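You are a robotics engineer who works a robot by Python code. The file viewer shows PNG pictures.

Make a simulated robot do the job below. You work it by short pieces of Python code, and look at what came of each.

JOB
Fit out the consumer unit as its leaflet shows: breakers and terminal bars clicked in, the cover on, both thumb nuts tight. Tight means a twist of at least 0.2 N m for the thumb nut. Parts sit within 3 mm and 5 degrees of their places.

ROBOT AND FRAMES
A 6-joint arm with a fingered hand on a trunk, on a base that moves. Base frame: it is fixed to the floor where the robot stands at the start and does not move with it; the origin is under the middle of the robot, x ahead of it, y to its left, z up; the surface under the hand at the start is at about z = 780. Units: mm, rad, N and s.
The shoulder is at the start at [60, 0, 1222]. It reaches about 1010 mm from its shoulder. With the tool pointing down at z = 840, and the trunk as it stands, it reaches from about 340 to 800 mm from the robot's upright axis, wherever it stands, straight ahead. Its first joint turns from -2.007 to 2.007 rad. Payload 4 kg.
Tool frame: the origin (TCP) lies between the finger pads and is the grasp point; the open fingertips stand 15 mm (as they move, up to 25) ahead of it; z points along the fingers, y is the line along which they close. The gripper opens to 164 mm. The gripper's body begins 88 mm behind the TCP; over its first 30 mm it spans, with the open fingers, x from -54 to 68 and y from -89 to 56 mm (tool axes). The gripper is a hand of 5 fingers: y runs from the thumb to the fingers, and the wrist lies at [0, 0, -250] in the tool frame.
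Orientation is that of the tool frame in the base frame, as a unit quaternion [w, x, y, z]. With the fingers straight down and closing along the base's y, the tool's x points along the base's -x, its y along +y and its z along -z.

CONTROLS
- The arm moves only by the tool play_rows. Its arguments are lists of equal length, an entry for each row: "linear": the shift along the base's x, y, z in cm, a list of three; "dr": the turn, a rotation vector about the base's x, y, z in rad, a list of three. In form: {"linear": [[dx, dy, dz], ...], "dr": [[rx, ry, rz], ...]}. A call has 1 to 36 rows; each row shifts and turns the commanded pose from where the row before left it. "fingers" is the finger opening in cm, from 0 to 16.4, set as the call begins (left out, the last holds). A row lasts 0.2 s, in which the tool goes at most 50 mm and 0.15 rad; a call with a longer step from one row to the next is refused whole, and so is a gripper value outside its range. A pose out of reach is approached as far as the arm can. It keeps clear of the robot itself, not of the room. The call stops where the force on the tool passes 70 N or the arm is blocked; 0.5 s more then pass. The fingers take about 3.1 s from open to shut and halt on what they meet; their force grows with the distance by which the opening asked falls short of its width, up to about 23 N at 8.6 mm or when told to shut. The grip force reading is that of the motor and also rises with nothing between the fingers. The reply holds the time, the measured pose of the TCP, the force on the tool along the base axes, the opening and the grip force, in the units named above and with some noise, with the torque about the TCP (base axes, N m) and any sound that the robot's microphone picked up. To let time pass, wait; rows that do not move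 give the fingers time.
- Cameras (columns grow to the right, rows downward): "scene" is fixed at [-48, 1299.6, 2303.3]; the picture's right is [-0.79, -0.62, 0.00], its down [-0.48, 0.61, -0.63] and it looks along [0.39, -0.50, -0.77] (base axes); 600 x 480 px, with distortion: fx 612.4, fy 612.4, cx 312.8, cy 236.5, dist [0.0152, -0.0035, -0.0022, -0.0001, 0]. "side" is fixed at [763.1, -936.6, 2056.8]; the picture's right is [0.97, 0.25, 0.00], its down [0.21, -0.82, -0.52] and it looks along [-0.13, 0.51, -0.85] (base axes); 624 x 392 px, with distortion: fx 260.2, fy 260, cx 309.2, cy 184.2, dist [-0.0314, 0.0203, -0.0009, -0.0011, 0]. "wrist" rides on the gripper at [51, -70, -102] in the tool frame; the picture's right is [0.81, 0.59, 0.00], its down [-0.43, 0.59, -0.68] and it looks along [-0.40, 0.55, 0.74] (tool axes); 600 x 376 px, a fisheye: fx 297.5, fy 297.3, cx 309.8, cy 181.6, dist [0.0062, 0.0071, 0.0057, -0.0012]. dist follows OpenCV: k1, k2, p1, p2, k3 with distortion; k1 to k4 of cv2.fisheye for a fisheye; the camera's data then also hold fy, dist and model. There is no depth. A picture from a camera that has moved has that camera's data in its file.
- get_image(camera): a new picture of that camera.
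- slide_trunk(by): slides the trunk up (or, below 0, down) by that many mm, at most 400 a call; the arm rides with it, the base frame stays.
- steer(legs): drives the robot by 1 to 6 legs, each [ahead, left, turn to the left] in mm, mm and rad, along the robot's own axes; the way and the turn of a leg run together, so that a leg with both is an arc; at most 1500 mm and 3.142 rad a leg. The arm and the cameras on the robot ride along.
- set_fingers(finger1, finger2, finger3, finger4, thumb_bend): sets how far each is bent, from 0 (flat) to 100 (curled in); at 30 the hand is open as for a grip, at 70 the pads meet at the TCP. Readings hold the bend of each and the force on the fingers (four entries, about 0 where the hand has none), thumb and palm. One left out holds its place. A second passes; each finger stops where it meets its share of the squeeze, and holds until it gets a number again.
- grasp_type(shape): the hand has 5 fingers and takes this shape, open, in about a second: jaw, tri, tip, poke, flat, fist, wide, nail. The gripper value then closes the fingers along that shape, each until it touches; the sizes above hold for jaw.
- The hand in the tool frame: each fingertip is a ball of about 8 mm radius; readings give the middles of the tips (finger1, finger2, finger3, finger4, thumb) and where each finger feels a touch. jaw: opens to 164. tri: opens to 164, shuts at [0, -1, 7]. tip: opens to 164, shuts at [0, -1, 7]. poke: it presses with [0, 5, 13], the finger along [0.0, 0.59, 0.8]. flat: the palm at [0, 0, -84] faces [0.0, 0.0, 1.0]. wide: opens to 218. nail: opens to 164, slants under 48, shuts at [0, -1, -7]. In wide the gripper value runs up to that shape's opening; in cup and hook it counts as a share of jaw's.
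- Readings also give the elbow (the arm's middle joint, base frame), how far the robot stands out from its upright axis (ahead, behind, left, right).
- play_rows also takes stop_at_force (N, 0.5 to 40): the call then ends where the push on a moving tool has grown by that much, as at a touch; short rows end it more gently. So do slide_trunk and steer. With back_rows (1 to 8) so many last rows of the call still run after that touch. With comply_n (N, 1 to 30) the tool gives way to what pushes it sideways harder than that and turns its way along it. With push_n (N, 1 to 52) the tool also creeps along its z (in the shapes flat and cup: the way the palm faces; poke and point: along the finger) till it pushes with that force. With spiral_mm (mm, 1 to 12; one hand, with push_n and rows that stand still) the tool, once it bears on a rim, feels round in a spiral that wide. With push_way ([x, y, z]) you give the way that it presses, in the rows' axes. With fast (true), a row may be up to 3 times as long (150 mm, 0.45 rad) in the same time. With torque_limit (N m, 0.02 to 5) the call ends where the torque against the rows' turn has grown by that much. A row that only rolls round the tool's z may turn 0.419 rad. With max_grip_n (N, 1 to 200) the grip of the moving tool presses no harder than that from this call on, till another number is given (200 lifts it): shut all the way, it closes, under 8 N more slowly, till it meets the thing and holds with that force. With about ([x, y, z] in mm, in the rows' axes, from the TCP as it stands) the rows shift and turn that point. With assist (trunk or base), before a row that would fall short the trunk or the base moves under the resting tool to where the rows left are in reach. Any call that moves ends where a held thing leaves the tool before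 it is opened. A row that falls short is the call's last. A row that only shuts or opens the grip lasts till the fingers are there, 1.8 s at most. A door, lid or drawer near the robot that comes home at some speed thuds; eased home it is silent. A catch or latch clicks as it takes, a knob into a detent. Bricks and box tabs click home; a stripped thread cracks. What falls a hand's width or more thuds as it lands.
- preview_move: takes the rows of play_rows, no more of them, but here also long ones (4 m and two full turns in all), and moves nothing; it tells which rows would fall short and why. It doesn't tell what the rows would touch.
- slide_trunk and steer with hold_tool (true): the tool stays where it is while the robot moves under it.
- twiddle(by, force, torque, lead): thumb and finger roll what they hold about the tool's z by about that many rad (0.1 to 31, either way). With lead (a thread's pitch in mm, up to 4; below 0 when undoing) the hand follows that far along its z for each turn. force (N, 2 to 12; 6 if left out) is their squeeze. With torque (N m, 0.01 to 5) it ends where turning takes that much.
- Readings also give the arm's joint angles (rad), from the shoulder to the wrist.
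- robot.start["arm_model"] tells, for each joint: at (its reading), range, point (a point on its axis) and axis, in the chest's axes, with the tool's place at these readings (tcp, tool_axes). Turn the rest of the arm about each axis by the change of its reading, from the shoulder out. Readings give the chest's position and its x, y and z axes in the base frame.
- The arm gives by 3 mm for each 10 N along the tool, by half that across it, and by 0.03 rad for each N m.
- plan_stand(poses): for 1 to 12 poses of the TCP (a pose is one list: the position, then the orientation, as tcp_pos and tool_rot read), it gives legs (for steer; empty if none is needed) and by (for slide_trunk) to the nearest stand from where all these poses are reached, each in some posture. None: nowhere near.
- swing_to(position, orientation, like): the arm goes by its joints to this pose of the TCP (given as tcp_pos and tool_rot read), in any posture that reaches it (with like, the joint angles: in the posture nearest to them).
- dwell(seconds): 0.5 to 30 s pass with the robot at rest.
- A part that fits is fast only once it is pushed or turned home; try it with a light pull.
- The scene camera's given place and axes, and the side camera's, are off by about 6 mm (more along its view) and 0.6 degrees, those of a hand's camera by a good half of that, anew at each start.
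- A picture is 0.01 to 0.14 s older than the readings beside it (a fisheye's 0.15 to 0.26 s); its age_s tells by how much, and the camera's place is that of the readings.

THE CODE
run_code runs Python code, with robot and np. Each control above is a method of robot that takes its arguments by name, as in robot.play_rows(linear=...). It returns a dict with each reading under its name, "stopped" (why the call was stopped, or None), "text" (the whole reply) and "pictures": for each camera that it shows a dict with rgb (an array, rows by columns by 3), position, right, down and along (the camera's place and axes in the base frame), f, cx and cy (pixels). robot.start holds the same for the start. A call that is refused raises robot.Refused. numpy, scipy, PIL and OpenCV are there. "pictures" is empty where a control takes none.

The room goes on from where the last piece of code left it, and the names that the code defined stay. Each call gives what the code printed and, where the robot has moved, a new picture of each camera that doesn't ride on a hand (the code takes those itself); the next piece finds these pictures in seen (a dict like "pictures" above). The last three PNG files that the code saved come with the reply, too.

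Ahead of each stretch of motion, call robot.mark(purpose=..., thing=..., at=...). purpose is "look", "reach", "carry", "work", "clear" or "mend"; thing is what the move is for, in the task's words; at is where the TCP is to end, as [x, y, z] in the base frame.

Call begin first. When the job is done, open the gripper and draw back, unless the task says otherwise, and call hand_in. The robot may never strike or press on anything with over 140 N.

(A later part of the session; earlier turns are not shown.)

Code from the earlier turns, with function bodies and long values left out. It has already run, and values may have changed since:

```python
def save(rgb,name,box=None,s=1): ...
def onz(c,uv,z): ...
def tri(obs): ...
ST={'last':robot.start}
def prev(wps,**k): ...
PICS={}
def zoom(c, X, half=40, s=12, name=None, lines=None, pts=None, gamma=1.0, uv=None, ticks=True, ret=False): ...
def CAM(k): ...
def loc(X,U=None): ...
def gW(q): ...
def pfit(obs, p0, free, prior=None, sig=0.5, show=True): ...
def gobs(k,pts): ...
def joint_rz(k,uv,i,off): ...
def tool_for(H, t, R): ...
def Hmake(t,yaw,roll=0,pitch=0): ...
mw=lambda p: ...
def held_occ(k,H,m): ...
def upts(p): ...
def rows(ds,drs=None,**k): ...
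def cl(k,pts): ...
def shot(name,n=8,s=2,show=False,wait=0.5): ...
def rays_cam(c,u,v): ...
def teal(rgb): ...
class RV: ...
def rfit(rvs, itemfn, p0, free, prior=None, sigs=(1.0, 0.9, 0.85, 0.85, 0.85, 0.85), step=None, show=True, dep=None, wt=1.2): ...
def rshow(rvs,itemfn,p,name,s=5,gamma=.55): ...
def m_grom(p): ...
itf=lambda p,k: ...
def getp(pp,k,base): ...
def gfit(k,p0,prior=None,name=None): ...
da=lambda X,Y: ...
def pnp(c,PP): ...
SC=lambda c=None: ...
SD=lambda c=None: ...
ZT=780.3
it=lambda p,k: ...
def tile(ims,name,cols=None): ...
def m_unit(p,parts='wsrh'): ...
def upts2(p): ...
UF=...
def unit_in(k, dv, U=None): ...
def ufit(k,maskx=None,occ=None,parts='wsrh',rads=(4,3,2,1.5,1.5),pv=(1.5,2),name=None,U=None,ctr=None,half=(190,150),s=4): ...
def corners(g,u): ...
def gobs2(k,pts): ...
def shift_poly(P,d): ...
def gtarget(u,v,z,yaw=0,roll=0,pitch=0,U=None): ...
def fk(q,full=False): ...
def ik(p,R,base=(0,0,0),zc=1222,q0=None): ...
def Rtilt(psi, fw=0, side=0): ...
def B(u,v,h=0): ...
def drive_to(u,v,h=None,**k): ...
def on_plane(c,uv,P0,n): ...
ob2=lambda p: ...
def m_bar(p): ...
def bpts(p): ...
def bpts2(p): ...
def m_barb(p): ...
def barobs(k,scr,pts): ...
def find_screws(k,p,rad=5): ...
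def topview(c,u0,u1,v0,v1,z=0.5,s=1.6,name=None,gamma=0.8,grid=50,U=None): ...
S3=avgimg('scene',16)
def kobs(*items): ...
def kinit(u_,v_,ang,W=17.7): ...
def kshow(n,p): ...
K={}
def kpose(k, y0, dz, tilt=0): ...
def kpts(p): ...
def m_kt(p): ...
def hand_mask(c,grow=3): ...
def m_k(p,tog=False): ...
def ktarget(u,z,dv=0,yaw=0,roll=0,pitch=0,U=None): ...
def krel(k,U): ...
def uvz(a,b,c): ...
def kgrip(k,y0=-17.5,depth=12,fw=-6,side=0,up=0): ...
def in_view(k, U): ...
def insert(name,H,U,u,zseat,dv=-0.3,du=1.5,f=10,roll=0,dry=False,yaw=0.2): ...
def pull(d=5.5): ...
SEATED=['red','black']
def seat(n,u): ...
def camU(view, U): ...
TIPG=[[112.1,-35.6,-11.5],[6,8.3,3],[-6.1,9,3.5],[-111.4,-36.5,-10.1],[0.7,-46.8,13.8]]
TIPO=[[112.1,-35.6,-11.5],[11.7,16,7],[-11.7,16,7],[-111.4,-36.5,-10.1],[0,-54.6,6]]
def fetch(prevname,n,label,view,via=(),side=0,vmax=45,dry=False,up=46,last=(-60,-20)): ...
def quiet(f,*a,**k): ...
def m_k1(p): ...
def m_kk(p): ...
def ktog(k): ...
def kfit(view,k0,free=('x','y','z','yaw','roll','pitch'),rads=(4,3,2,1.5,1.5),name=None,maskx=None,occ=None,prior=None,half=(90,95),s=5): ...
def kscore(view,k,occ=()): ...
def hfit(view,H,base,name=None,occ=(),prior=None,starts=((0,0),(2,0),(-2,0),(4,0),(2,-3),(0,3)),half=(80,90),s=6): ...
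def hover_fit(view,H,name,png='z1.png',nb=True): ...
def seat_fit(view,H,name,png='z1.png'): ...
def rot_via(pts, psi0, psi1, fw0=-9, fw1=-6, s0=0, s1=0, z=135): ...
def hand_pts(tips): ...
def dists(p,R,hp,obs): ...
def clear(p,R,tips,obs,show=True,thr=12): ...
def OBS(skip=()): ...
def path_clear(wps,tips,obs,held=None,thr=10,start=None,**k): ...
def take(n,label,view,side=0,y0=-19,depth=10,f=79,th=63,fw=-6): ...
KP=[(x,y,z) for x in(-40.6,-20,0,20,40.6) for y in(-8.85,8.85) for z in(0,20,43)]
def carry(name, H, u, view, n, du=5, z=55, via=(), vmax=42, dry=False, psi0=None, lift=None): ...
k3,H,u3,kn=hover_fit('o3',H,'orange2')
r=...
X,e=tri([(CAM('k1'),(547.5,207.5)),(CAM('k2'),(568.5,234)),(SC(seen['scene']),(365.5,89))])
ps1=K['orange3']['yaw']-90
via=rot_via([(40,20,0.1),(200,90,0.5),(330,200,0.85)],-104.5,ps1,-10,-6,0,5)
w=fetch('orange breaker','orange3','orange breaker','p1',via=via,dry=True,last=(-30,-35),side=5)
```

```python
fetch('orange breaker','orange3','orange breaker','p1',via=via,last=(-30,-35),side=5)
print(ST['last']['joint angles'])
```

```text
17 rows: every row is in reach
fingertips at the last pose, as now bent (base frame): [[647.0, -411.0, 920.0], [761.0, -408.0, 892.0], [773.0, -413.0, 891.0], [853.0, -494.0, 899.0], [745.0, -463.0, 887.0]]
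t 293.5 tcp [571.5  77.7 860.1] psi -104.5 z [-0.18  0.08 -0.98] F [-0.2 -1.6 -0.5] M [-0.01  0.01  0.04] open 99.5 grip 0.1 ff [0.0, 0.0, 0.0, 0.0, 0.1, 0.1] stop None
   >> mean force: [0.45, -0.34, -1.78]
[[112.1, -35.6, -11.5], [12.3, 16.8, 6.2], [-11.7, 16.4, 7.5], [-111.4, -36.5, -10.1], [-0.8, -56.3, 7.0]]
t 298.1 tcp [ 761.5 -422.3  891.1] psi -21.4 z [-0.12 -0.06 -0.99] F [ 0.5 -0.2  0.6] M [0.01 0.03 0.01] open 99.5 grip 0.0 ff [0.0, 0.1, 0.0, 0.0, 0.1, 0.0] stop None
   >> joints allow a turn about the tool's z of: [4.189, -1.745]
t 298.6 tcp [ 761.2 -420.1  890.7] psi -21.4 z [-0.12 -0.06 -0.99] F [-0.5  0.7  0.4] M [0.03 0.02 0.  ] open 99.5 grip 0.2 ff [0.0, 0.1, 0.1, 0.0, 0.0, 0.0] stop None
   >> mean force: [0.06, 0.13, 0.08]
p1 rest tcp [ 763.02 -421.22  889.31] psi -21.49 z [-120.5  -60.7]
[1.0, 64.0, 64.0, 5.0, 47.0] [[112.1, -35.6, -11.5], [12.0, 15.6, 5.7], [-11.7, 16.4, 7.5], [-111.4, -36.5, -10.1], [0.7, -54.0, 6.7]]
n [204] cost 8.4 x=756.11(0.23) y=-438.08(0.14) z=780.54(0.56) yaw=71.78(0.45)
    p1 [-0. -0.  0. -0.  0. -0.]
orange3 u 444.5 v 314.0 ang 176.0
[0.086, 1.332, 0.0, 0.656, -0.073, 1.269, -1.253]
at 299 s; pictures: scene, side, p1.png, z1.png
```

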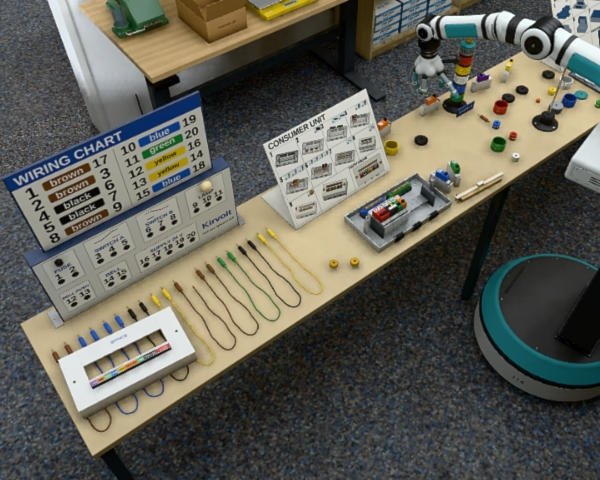

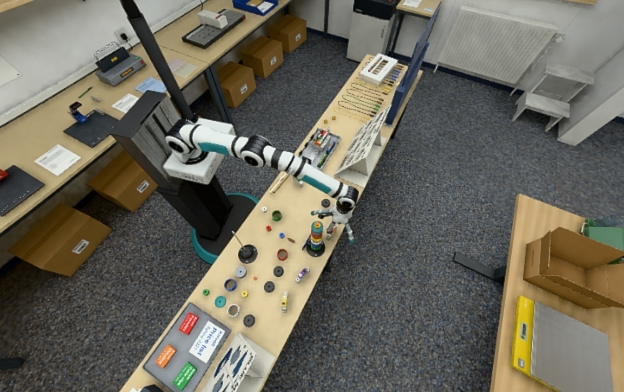

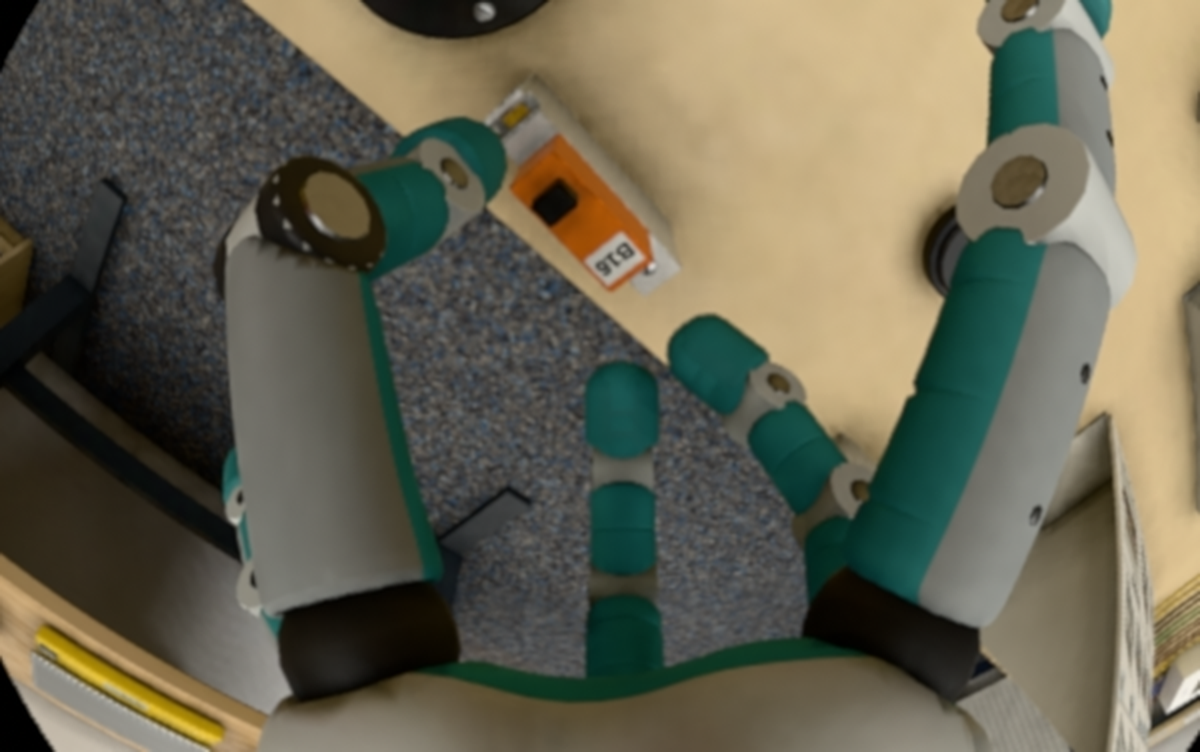

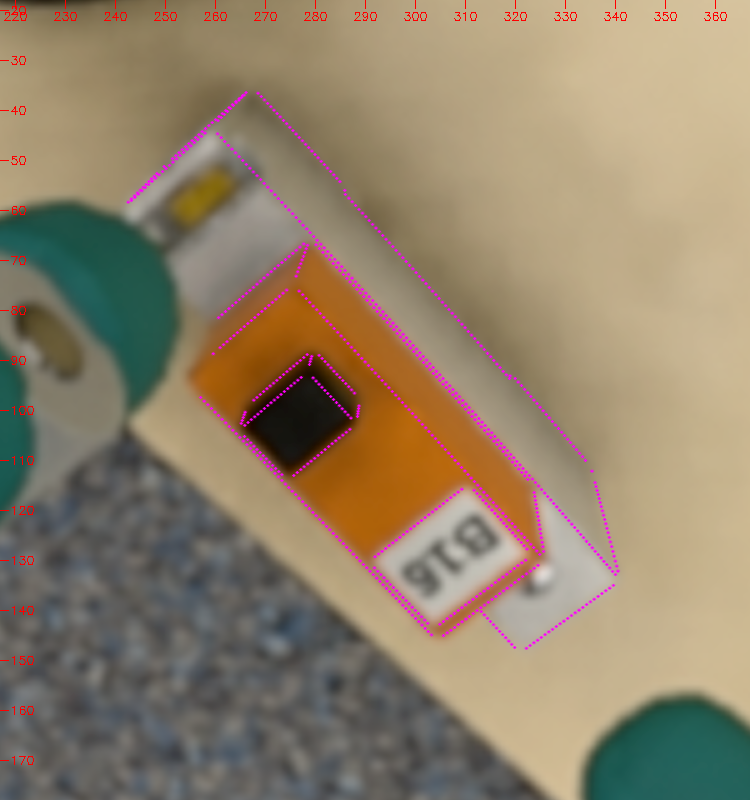

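```python
p,R=kgrip(K['orange3'],-19,10,-6,5)
r=prev([(p+[0,0,22],R),(p,R)],vmax=15,blend=10)
if 'every row is in reach' in r['text']:
    H=take('orange3','orange breaker','p2',side=5); print(ST['last']['joint angles'])
```

```text
5 rows: every row is in reach
fingertips at the last pose, as now bent (base frame): [[647.0, -419.0, 870.0], [756.0, -403.0, 840.0], [778.0, -410.0, 837.0], [858.0, -490.0, 851.0], [745.0, -474.0, 845.0]]
clear: []
t 300.8 tcp [ 763.2 -421.6  846. ] psi -18.1 z [-0.11 -0.07 -0.99] F [-0.5 -0.3  0.2] M [0.05 0.05 0.  ] open 99.5 grip 0.1 ff [0.0, 0.0, 0.0, 0.0, 0.0, 0.0] stop None
   >> joints allow a turn about the tool's z of: [4.189, -1.571]
t 301.7 tcp [ 763.1 -421.2  846.8] psi -18.1 z [-0.11 -0.08 -0.99] F [-0.6 -1.3  3.6] M [-0.24  0.1   0.01] open 99.4 grip 12.5 ff [0.0, 7.1, 7.0, 0.0, 11.8, 0.0] stop None
   >> mean force: [-0.26, -0.26, 1.09] | touch: [-, [6.7, 5.2, 5.9], [-4.2, 4.2, 3.5], -, [0.0, -42.0, 10.9]]
[1.0, 70.0, 70.0, 5.0, 57.0] [[112.1, -35.6, -11.5], [6.5, 9.3, 2.8], [-7.2, 9.2, 3.0], [-111.4, -36.5, -10.1], [-0.9, -44.8, 12.5]]
p2 rest tcp [ 762.66 -422.26  845.97] psi -17.98 z [-114.2  -79.4]
scores [109.5, 107.7, 74.2, 72.8, 61.7, 55.8]
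n [232] cost 13.4 x=755.97(0.41) y=-436.47(0.63) z=781.73(0.67) yaw=72.96(0.38) roll=-0.71(0.35) pitch=-3.19(0.55)
in hand t [-3.54 -8.35 65.5 ] rot(deg) [91.76 -5.71 -9.46]
[0.08, 1.422, 0.0, 0.593, -0.094, 1.234, -1.297]
at 302 s; pictures: scene, side, z1.png
```

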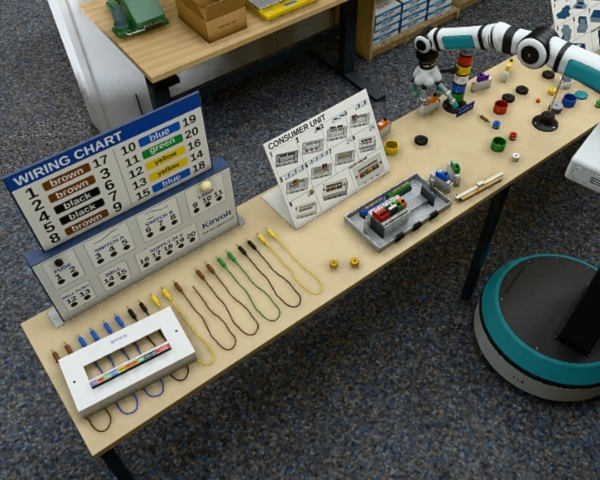

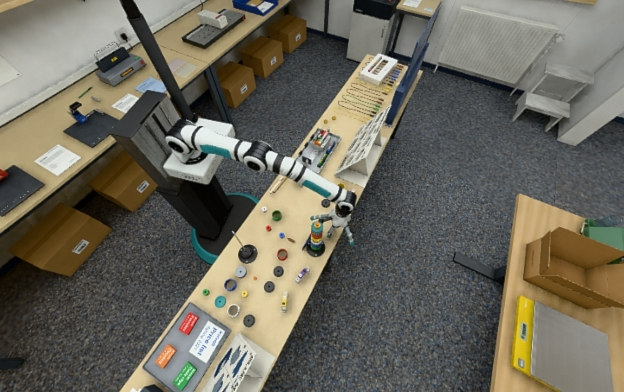

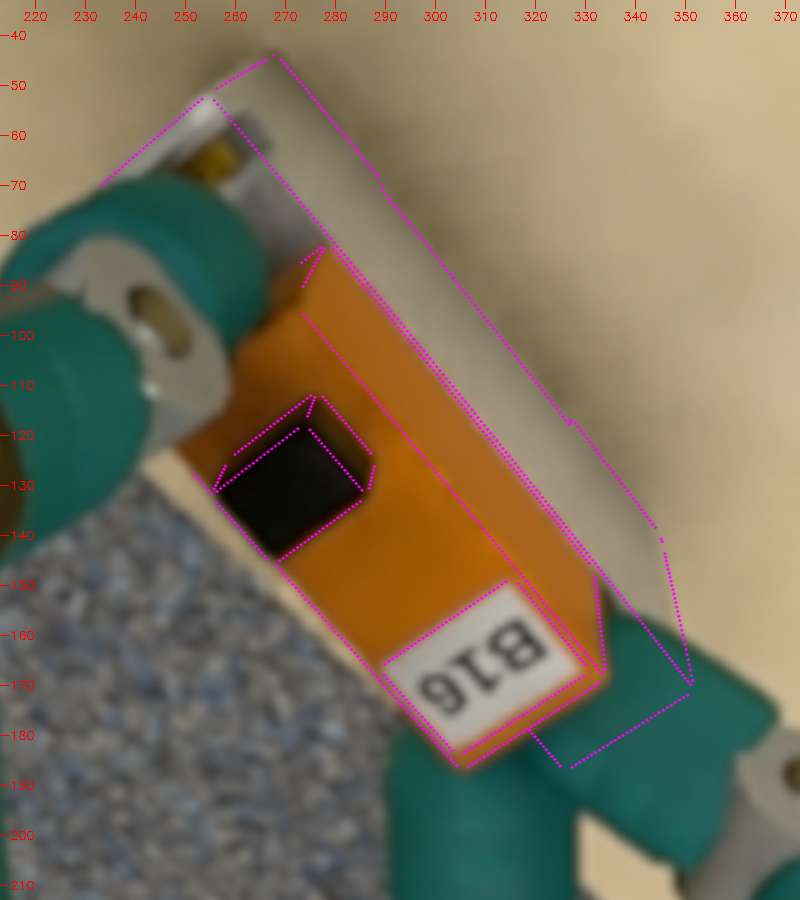

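```python
w=carry('orange breaker',H,9,'p3','orange3',via=[(360,240,0.12),(210,95,0.6)],lift=125,dry=True)
```

```text
18 rows: every row is in reach
fingertips at the last pose, as now bent (base frame): [[566.0, 167.0, 926.0], [578.0, 57.0, 895.0], [575.0, 43.0, 893.0], [505.0, -47.0, 903.0], [523.0, 65.0, 894.0]]
path: [('orange2', 'held', 5.2, 17)] of 18
at 302 s; pictures: scene, side
```

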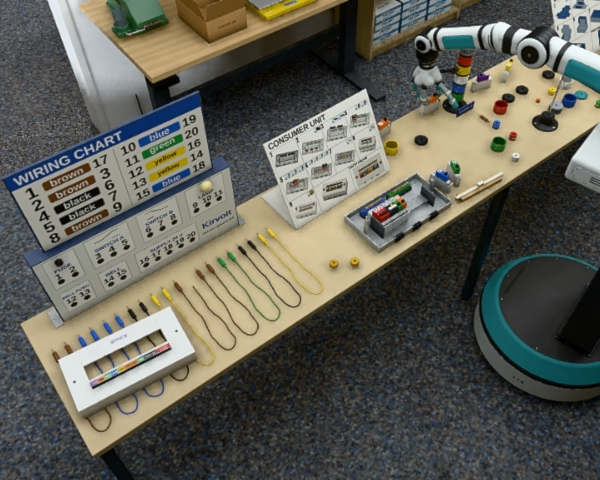

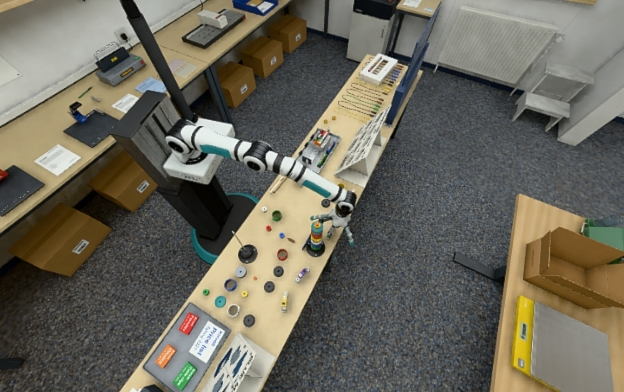

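```python
carry('orange breaker',H,9,'p3','orange3',via=[(360,240,0.12),(210,95,0.6)],lift=125)
k3,H,u3,kn=hover_fit('p3',H,'orange3')
pp,RR=tool_for(H,*ktarget(9,14.2)); clear(pp,RR,TIPG,OBS(['orange3']),thr=12)
```

```text
18 rows: every row is in reach
fingertips at the last pose, as now bent (base frame): [[566.0, 167.0, 926.0], [578.0, 57.0, 895.0], [575.0, 43.0, 893.0], [505.0, -47.0, 903.0], [523.0, 65.0, 894.0]]
path: [('orange2', 'held', 5.2, 17)] of 18
t 306.3 tcp [568.   52.9 895.9] psi -105.3 z [-0.12  0.14 -0.98] F [ 0.1 -0.1 -1.6] M [-0.04 -0.02 -0.03] open 99.1 grip 13.2 ff [0.1, 7.6, 7.6, 0.1, 11.6, 0.0] stop None
   >> touch: [-, [5.6, 5.5, 7.0], [-3.5, 4.7, 4.1], -, [0.1, -40.7, 9.1]] | joints allow a turn about the tool's z of: [2.269, -3.665]
t 306.8 tcp [567.9  52.8 895.8] psi -105.3 z [-0.12  0.14 -0.98] F [ 0.6  0.2 -1.2] M [ 0.02 -0.02 -0.02] open 99.1 grip 13.1 ff [0.0, 7.8, 7.6, 0.0, 11.7, 0.0] stop None
   >> mean force: [-0.49, -0.31, -1.07] | touch: [-, [6.1, 5.5, 6.9], [-3.7, 4.0, 4.0], -, [0.2, -41.0, 9.4]]
p3 rest tcp [568.32  53.02 895.66] psi -105.28 z [-126.1  133. ]
[1.0, 70.0, 70.0, 5.0, 58.0] [[112.1, -35.6, -11.5], [7.0, 10.0, 2.7], [-7.2, 9.2, 3.0], [-111.4, -36.5, -10.1], [-0.9, -44.8, 12.5]]
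scores [124.1, 123.8, 123.7, 123.5, 108.8, 89.4]
n [226] cost 11.1 x=552.79(0.44) y=58.83(0.30) z=831.60(0.69) yaw=-14.47(0.31) roll=-1.53(0.27) pitch=-1.81(0.41)
in hand t [-4.76 -6.22 65.7 ] rot(deg) [ 91.86  -7.22 -10.74]
n [230] cost 17.1 
    p3 [-0.2   0.55  2.14 -0.08  0.25 -1.29]
n [176] cost 8.0 x=555.89(0.21) y=80.39(0.23) z=792.95(0.97) yaw=-14.23(0.54)
    p3 [-0. -0. -0. -0.  0.  0.]
orange2 in unit: u -9.58 v -7.62 z 15.29  rot about u,v,z [-0.   0.  -0.1]
orange3 in unit: u 12.10 v -5.37 z 53.93  rot about u,v,z [ 1.82 -1.51 -0.37]
clear: [('red', 'f1', 11.4), ('orange2', 'f2', 0.3), ('orange2', 'f3', 11.4), ('orange2', 'th', 4.6)]
at 307 s; pictures: scene, side, z1.png
```

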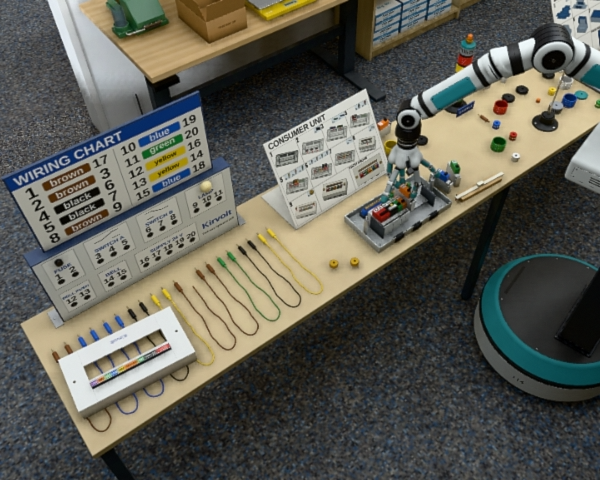

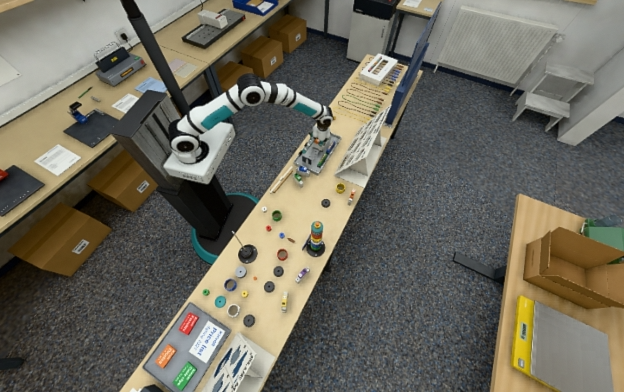

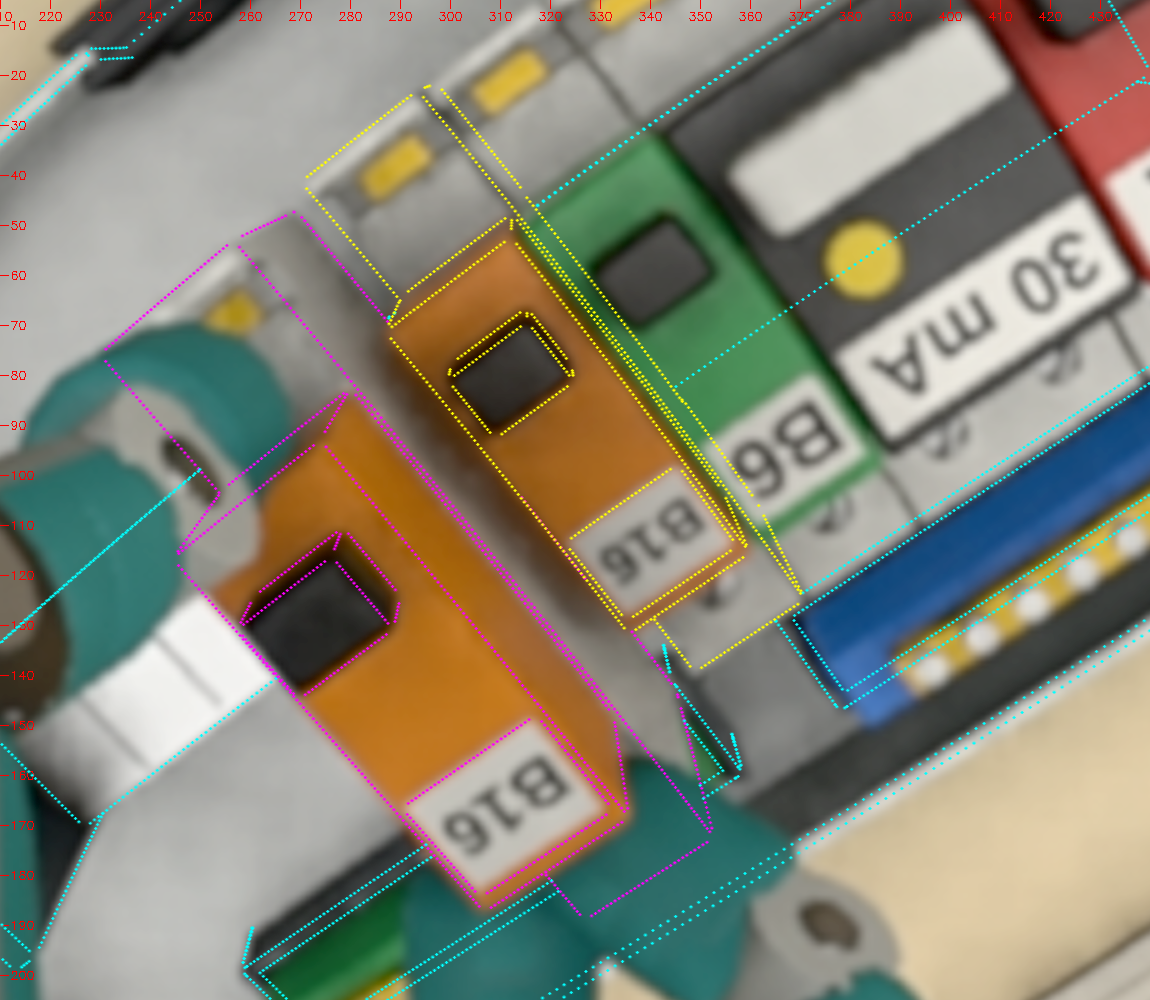

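```python
r=insert('orange breaker',H,u3,8.8,15.0,dv=-0.3)
if 'snap' in r['text']:
    r=pull(); c=shot('p4',wait=0); k4,u4,kn=seat_fit('p4',H,'orange3')
```

```text
move [ -1.75  -0.3  -33.55] turn [1.93 1.38 0.57]
t 308.3 tcp [568.5  54.6 865.4] psi -104.0 z [-0.16  0.17 -0.97] F [-0.2  0.5 -0.6] M [-0.05 -0.03 -0.01] open 99.1 grip 13.3 ff [0.1, 7.8, 7.7, 0.0, 11.7, 0.1] stop None
   >> touch: [-, [5.7, 4.3, 7.2], [-4.7, 4.4, 3.6], -, [-0.4, -40.9, 8.8]] | joints allow a turn about the tool's z of: [2.269, -3.665]
t 310.0 tcp [569.9  55.1 856.6] psi -104.3 z [-0.16  0.17 -0.97] F [-1.6  2.4  1. ] M [ 0.   -0.01 -0.07] open 99.6 grip 13.8 ff [0.1, 8.0, 7.4, 0.0, 12.3, 0.1] stop stopped in row 6: the force on the tool changed by as much as was asked; the commanded pose now lies on the row's line, as far along as the tool got
   >> touch: [-, [6.1, 4.9, 6.0], [-3.7, 5.1, 3.6], -, [0.2, -41.8, 8.6]] | joints allow a turn about the tool's z of: [2.269, -3.665] | heard: snap | stopped in row 6: the force on the tool changed by as much as was asked; the commanded pose now lies on the row's line, as far along as the tool got
t 310.9 tcp [567.9  55.2 858.8] psi -104.3 z [-0.15  0.16 -0.97] F [-0.1  3.6 -8.2] M [-0.08 -0.18 -0.14] open 99.5 grip 13.6 ff [0.0, 7.4, 7.0, 0.0, 11.8, 0.1] stop None
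   >> mean force: [-0.85, 4.24, -8.35] | touch: [-, [5.8, 5.9, 6.8], [-2.7, 5.1, 4.2], -, [-0.3, -41.9, 8.9]] | joints allow a turn about the tool's z of: [2.269, -3.665]
p4 rest tcp [568.38  54.83 857.7 ] psi -104.37 z [-152.3  161.8]
n [227] cost 15.3 
    p4 [-0.27  0.56  1.1  -0.05  0.07  1.17]
n [195] cost 10.0 x=551.46(0.19) y=62.66(0.28) z=791.88(0.74) yaw=-13.33(0.48)
    p4 [-0. -0.  0. -0.  0.  0.]
n [268] cost 17.3 x=555.58(0.14) y=80.66(0.16) z=793.53(0.58) yaw=-14.01(0.38)
    p4 [ 0. -0. -0. -0.  0.  0.]
orange2 in unit: u -9.65 v -8.15 z 14.82  rot about u,v,z [-0.    0.    0.24]
orange3 in unit: u 8.81 v -7.72 z 13.18  rot about u,v,z [-0.03 -0.03  0.92]
at 311 s; pictures: scene, side, z1.png
```

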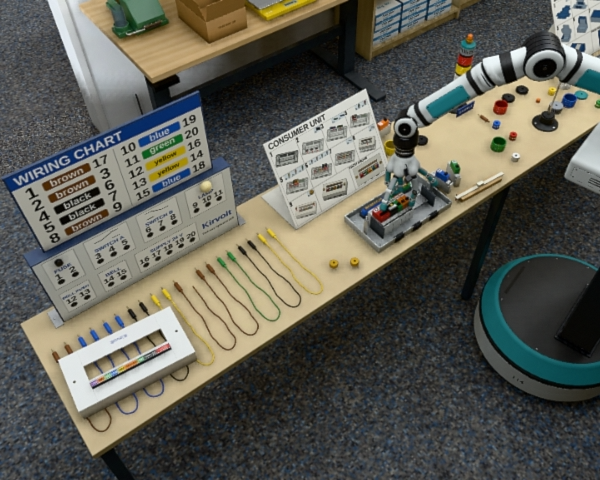

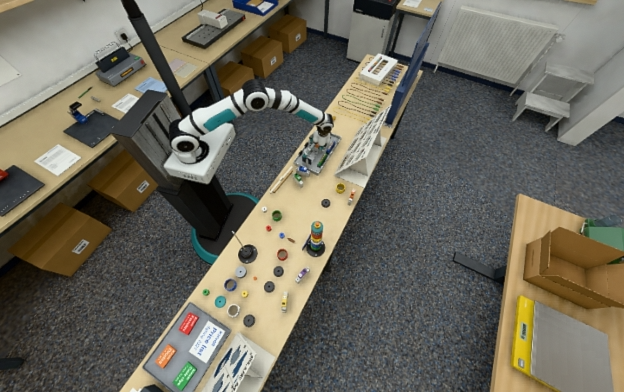

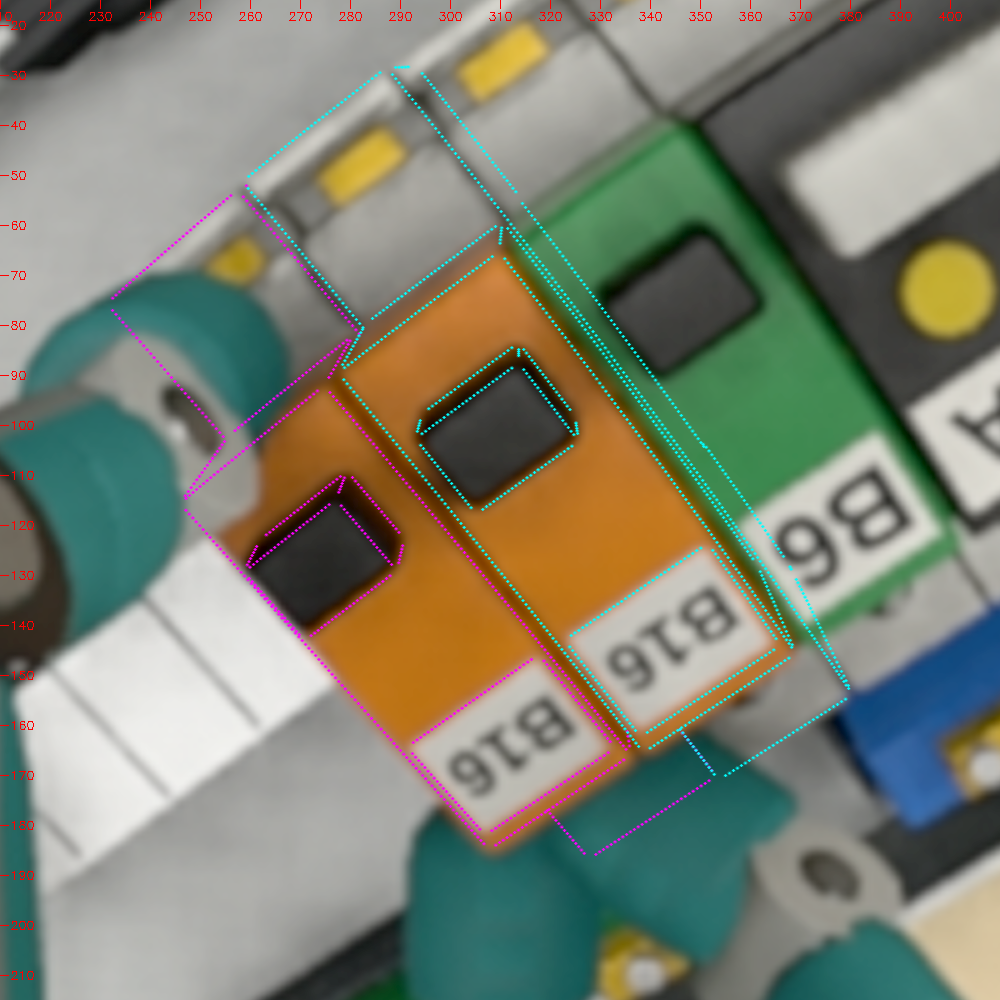

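```python
seat('orange3',9); SEATED.append('orange3')
a=zoom(S3 if 'rgb' in S3 else seen['scene'],None,(45,60),7,uv=(560,75),gamma=.8); b=zoom(seen['side'],None,(35,35),12,uv=(245,240),gamma=.8)
a2=zoom(seen['scene'],None,(45,60),7,uv=(560,75),gamma=.8)
tile([a,a2,b],'z1.png')
ps1=K['yellow']['yaw']-90; print(ps1)
via=rot_via([(60,20,0.0),(300,100,0.05),(560,125,0.18),(700,160,0.5)],-104.5,ps1,-10,-6,7,5,z=140)
w=fetch('orange breaker','yellow','yellow breaker','y1',via=via,dry=True,last=(-30,-30),side=5)
path_clear(w,TIPO,OBS(['orange3']),thr=50,vmax=45,blend=25)
```

```text
8.99430587945993
30 rows: every row is in reach
fingertips at the last pose, as now bent (base frame): [[515.0, -848.0, 919.0], [610.0, -789.0, 891.0], [623.0, -788.0, 890.0], [734.0, -815.0, 898.0], [625.0, -844.0, 886.0]]
path: [('yellow', 'f2', 29.3, 29), ('yellow', 'f3', 27.4, 29), ('yellow', 'th', 31.7, 29), ('red', 'f1', 20.3, 0), ('black', 'f1', 31.5, 0), ('black', 'f2', 30.2, 0), ('black', 'th', 43.2, 0), ('greenA', 'f2', 14.2, 0), ('greenA', 'f3', 35.5, 0), ('greenA', 'th', 26.7, 0), ('orange2', 'f2', 3.7, 0), ('orange2', 'f3', 18.5, 0), ('orange2', 'th', 12.8, 0), ('unit', 'f1', 46.4, 0), ('unit', 'f2', 38.0, 0), ('unit', 'f3', 36.3, 0), ('unit', 'f4', 20.6, 0), ('unit', 'th', 46.7, 4), ('misc', 'f3', 46.7, 15), ('misc', 'body', 35.1, 15)] of 30
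at 311 s; pictures: scene, side, z1.png
```

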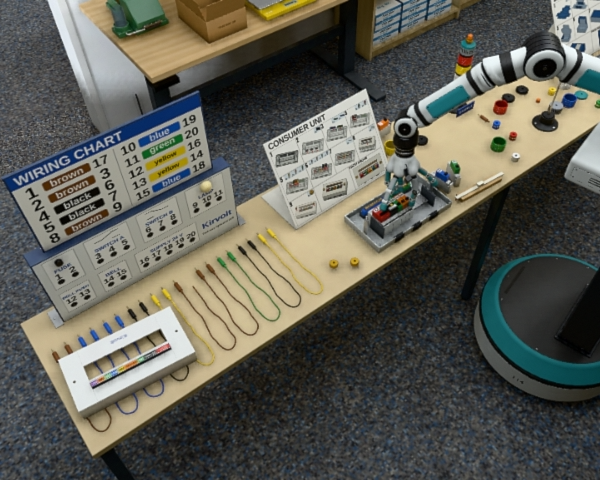

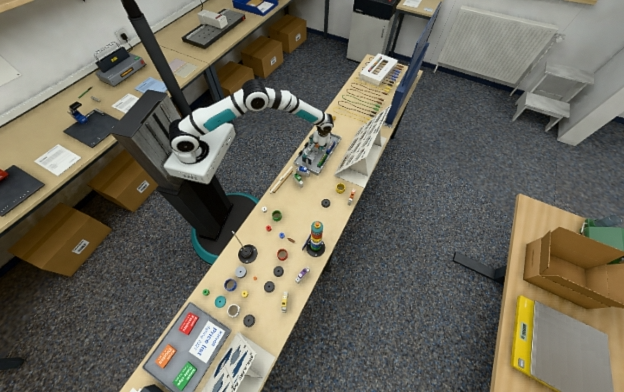

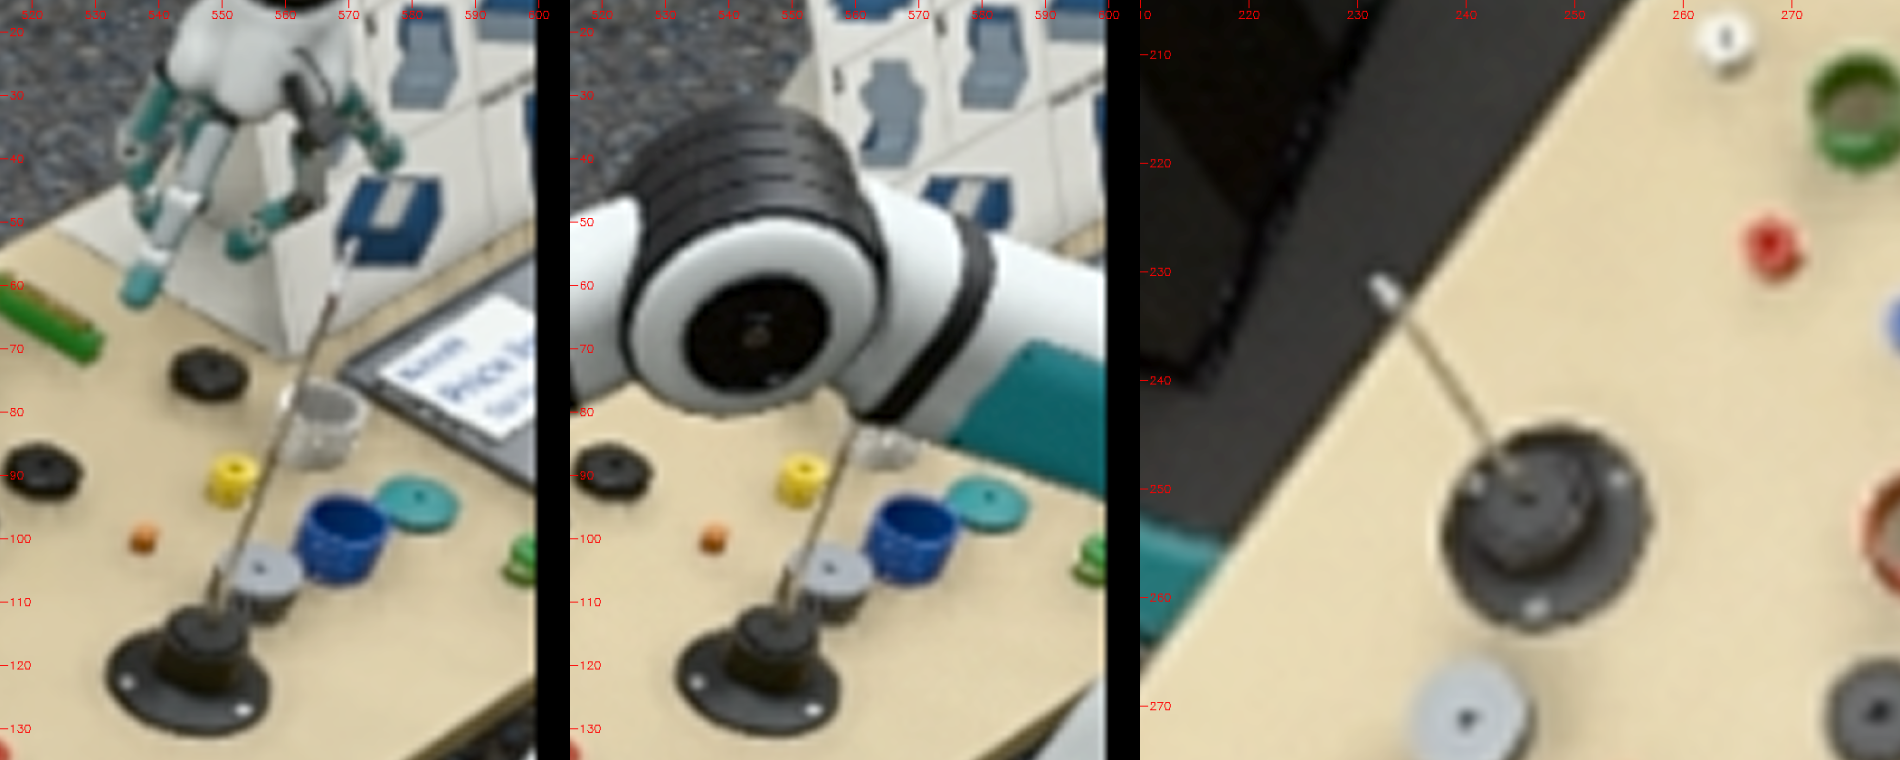

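```python
X,e=tri([(SC(seen['scene']),(570,53)),(SD(seen['side']),(231.8,230.7))]); print('rod top',X,loc(X,UF),e)
via=rot_via([(60,20,0.0),(300,90,0.12),(560,112,0.28),(700,160,0.58)],-104.5,ps1,-10,-6,7,5,z=140)
w=fetch('orange breaker','yellow','yellow breaker','y1',via=via,dry=True,last=(-30,-30),side=5)
path_clear(w,TIPO,{k:v for k,v in OBS().items() if k in('misc','purple','leaflet')},thr=60,vmax=45,blend=25)
```

```text
rod top [ 372.38 -641.98 1085.55] [736.27  -8.02 305.74] [array([ 0.2, -0. ]), array([ 0.2, -0. ])]
29 rows: every row is in reach
fingertips at the last pose, as now bent (base frame): [[515.0, -847.0, 919.0], [610.0, -788.0, 890.0], [623.0, -787.0, 889.0], [735.0, -814.0, 898.0], [625.0, -843.0, 886.0]]
path: [('misc', 'f3', 51.7, 16), ('misc', 'body', 43.2, 16)] of 29
at 311 s; pictures: scene, side
```

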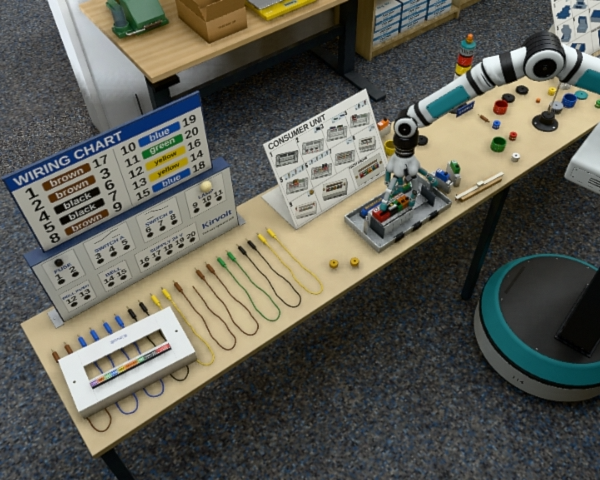

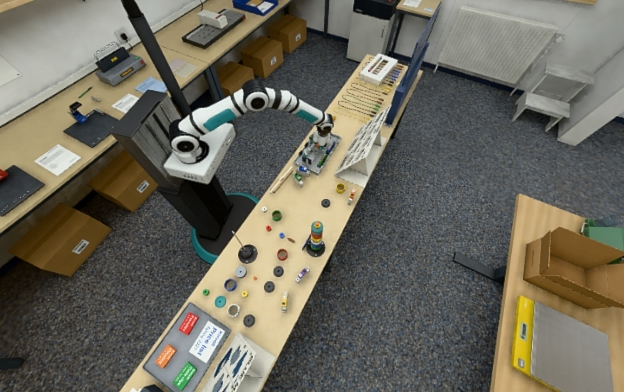

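```python
fetch('orange breaker','yellow','yellow breaker','y1',via=via,last=(-30,-30),side=5)
print(ST['last']['joint angles'],ST['last']['elbow'])
```

```text
29 rows: every row is in reach
fingertips at the last pose, as now bent (base frame): [[515.0, -847.0, 919.0], [610.0, -788.0, 890.0], [623.0, -787.0, 889.0], [735.0, -814.0, 898.0], [625.0, -843.0, 886.0]]
t 312.2 tcp [569.2  53.2 861.5] psi -104.3 z [-0.15  0.16 -0.97] F [-0.3 -1.4 -0.5] M [0.02 0.02 0.  ] open 99.6 grip 0.0 ff [0.1, 0.0, 0.0, 0.0, 0.0, 0.0] stop None
   >> mean force: [-0.26, 0.91, -1.96]
[[112.1, -35.6, -11.5], [11.6, 16.7, 7.2], [-11.7, 17.5, 6.3], [-111.4, -36.5, -10.1], [-0.2, -56.6, 6.1]]
t 319.0 tcp [ 617.5 -795.9  890.6] psi 9.1 z [-0.08 -0.12 -0.99] F [ 0.4 -0.2 -0.5] M [0.   0.   0.04] open 99.6 grip 0.1 ff [0.1, 0.0, 0.1, 0.1, 0.1, 0.0] stop None
   >> joints allow a turn about the tool's z of: [5.236, -0.698]
t 319.5 tcp [ 617.5 -795.9  890.6] psi 9.1 z [-0.07 -0.12 -0.99] F [1.  0.4 0.2] M [ 0.02 -0.03  0.  ] open 99.6 grip 0.0 ff [0.1, 0.0, 0.0, 0.0, 0.0, 0.0] stop None
   >> mean force: [-0.07, -0.12, -0.05]
y1 rest tcp [ 619.73 -794.53  889.58] psi 9.12 z [ -74.5 -116.4]
[1.0, 64.0, 64.0, 5.0, 47.0] [[112.1, -35.6, -11.5], [11.7, 16.6, 7.1], [-11.7, 17.5, 6.3], [-111.4, -36.5, -10.1], [-0.7, -55.3, 6.7]]
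n [202] cost 9.2 x=623.22(0.19) y=-810.93(0.22) z=780.16(0.59) yaw=99.54(0.44)
    y1 [-0. -0.  0. -0. -0. -0.]
yellow u 838.5 v 276.6 ang 203.7
[0.627, 1.236, 0.0, 0.841, -0.159, 1.061, -2.276] [335.0, -545.3, 1298.1]
at 320 s; pictures: scene, side, y1.png, z1.png
```

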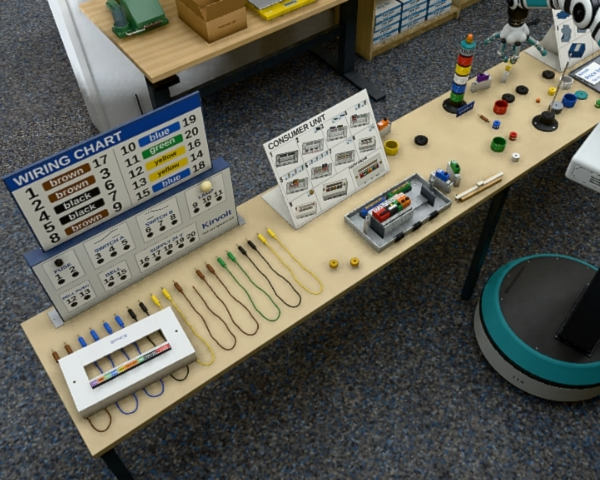

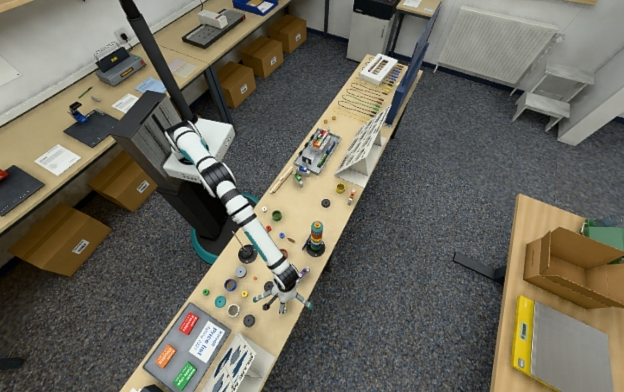

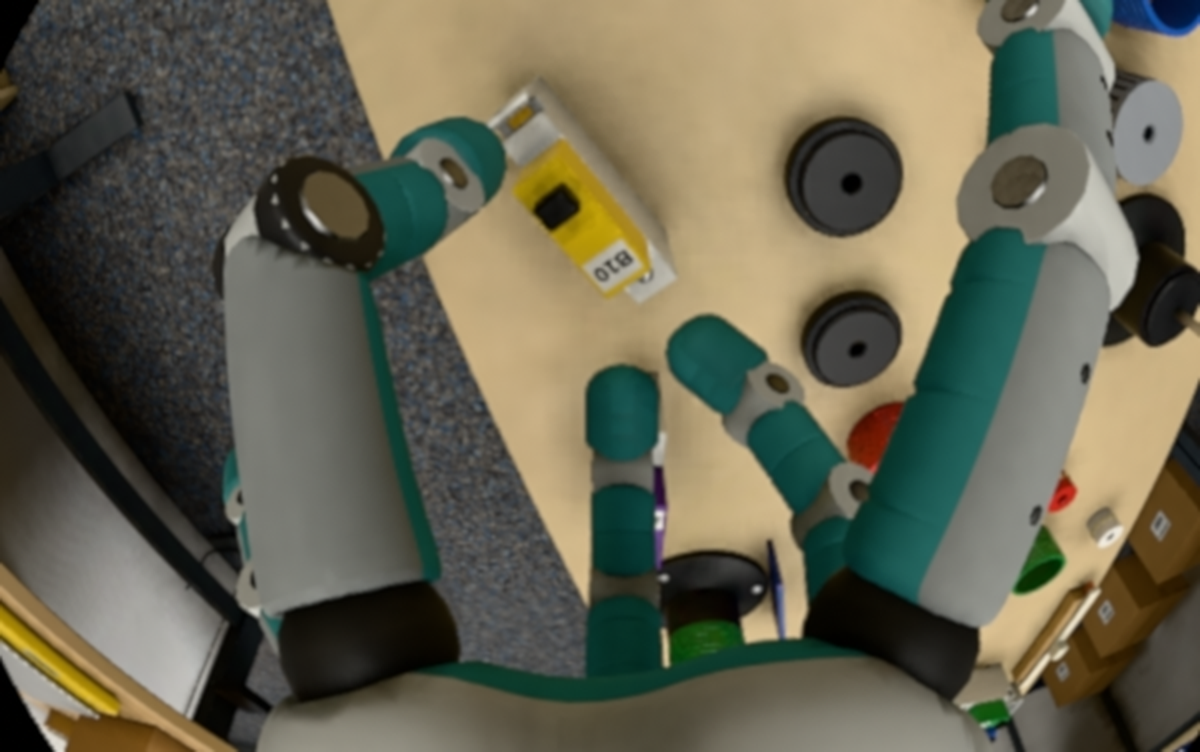

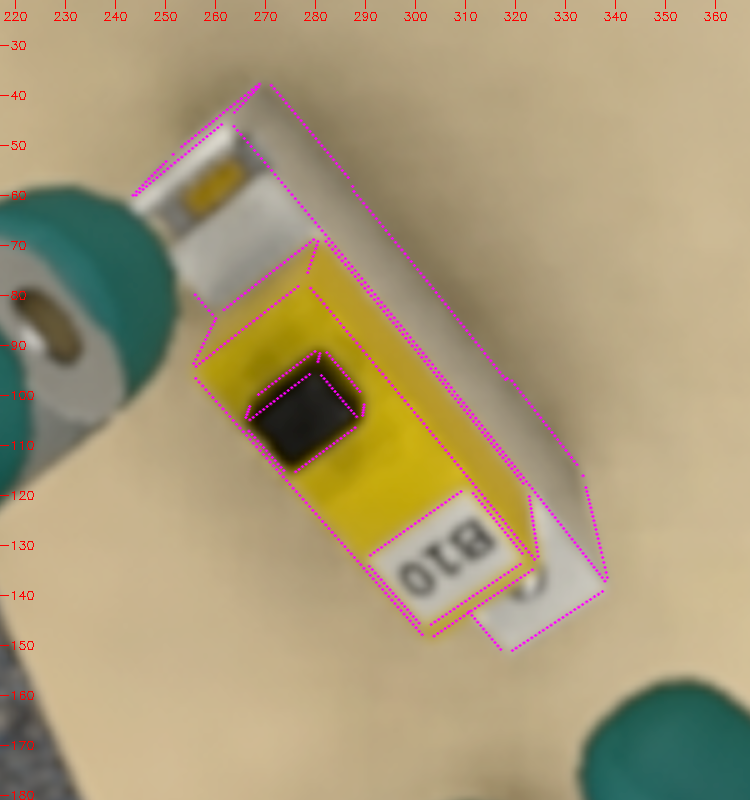

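```python
p,R=kgrip(K['yellow'],-19,10,-6,5)
r=prev([(p+[0,0,22],R),(p,R)],vmax=15,blend=10)
if 'every row is in reach' in r['text']:
    H=take('yellow','yellow breaker','y2',side=5); print(ST['last']['joint angles'])
    viaY=[(790,225,0.08),(700,155,0.42),(560,105,0.75),(300,70,0.95)]
    w=carry('yellow breaker',H,27,'y3','yellow',via=viaY,lift=130,dry=True)
    path_clear(w,TIPG,{k:v for k,v in OBS().items() if k in('misc','purple','leaflet')},held=(H,KP),thr=60,vmax=42,blend=25,wmax=.135)
save(PICS['y2']['rgb'],'z2.png',None,2)
```

```text
5 rows: every row is in reach
fingertips at the last pose, as now bent (base frame): [[515.0, -843.0, 869.0], [604.0, -779.0, 837.0], [628.0, -774.0, 836.0], [735.0, -809.0, 849.0], [627.0, -847.0, 843.0]]
clear: []
t 321.0 tcp [ 618.  -792.2  844.6] psi 9.4 z [-0.07 -0.12 -0.99] F [-0.1 -0.1 -1.2] M [-0.01 -0.02  0.02] open 99.6 grip 0.0 ff [0.0, 0.0, 0.0, 0.0, 0.0, 0.1] stop None
   >> joints allow a turn about the tool's z of: [5.236, -0.698]
t 322.0 tcp [ 619.1 -791.2  845.5] psi 9.5 z [-0.06 -0.12 -0.99] F [ 0.2 -0.5  2.9] M [-0.26 -0.06  0.02] open 99.2 grip 13.3 ff [0.0, 7.5, 6.7, 0.1, 11.7, 0.1] stop None
   >> mean force: [0.12, -0.25, 1.23] | touch: [-, [6.3, 4.9, 6.3], [-6.0, 4.8, 5.0], -, [0.0, -42.0, 10.6]]
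[1.0, 70.0, 70.0, 5.0, 57.0] [[112.1, -35.6, -11.5], [6.0, 9.4, 2.0], [-7.0, 9.0, 3.3], [-111.4, -36.5, -10.1], [-0.3, -46.0, 11.7]]
y2 rest tcp [ 619.09 -791.58  845.63] psi 9.47 z [ -63.  -124.6]
scores [111.5, 110.7, 110.5, 109.8, 94.0, 54.9]
n [227] cost 12.1 x=622.83(0.32) y=-807.17(0.50) z=781.81(0.60) yaw=99.08(0.38) roll=-0.65(0.34) pitch=-2.14(0.42)
in hand t [-6.51 -8.68 64.9 ] rot(deg) [90.33 -5.4  -8.63]
[0.623, 1.302, 0.0, 0.834, -0.166, 0.99, -2.267]
28 rows: every row is in reach
fingertips at the last pose, as now bent (base frame): [[558.0, 151.0, 924.0], [573.0, 40.0, 893.0], [570.0, 28.0, 892.0], [503.0, -64.0, 901.0], [518.0, 48.0, 891.0]]
path: [('orange3', 'held', 5.2, 27)] of 28
path: [('purple', 'f3', 48.2, 0), ('purple', 'held', 53.3, 1), ('misc', 'f1', 56.0, 7), ('misc', 'f3', 58.2, 11), ('misc', 'body', 50.0, 11)] of 28
at 322 s; pictures: scene, side, z1.png, z2.png
```

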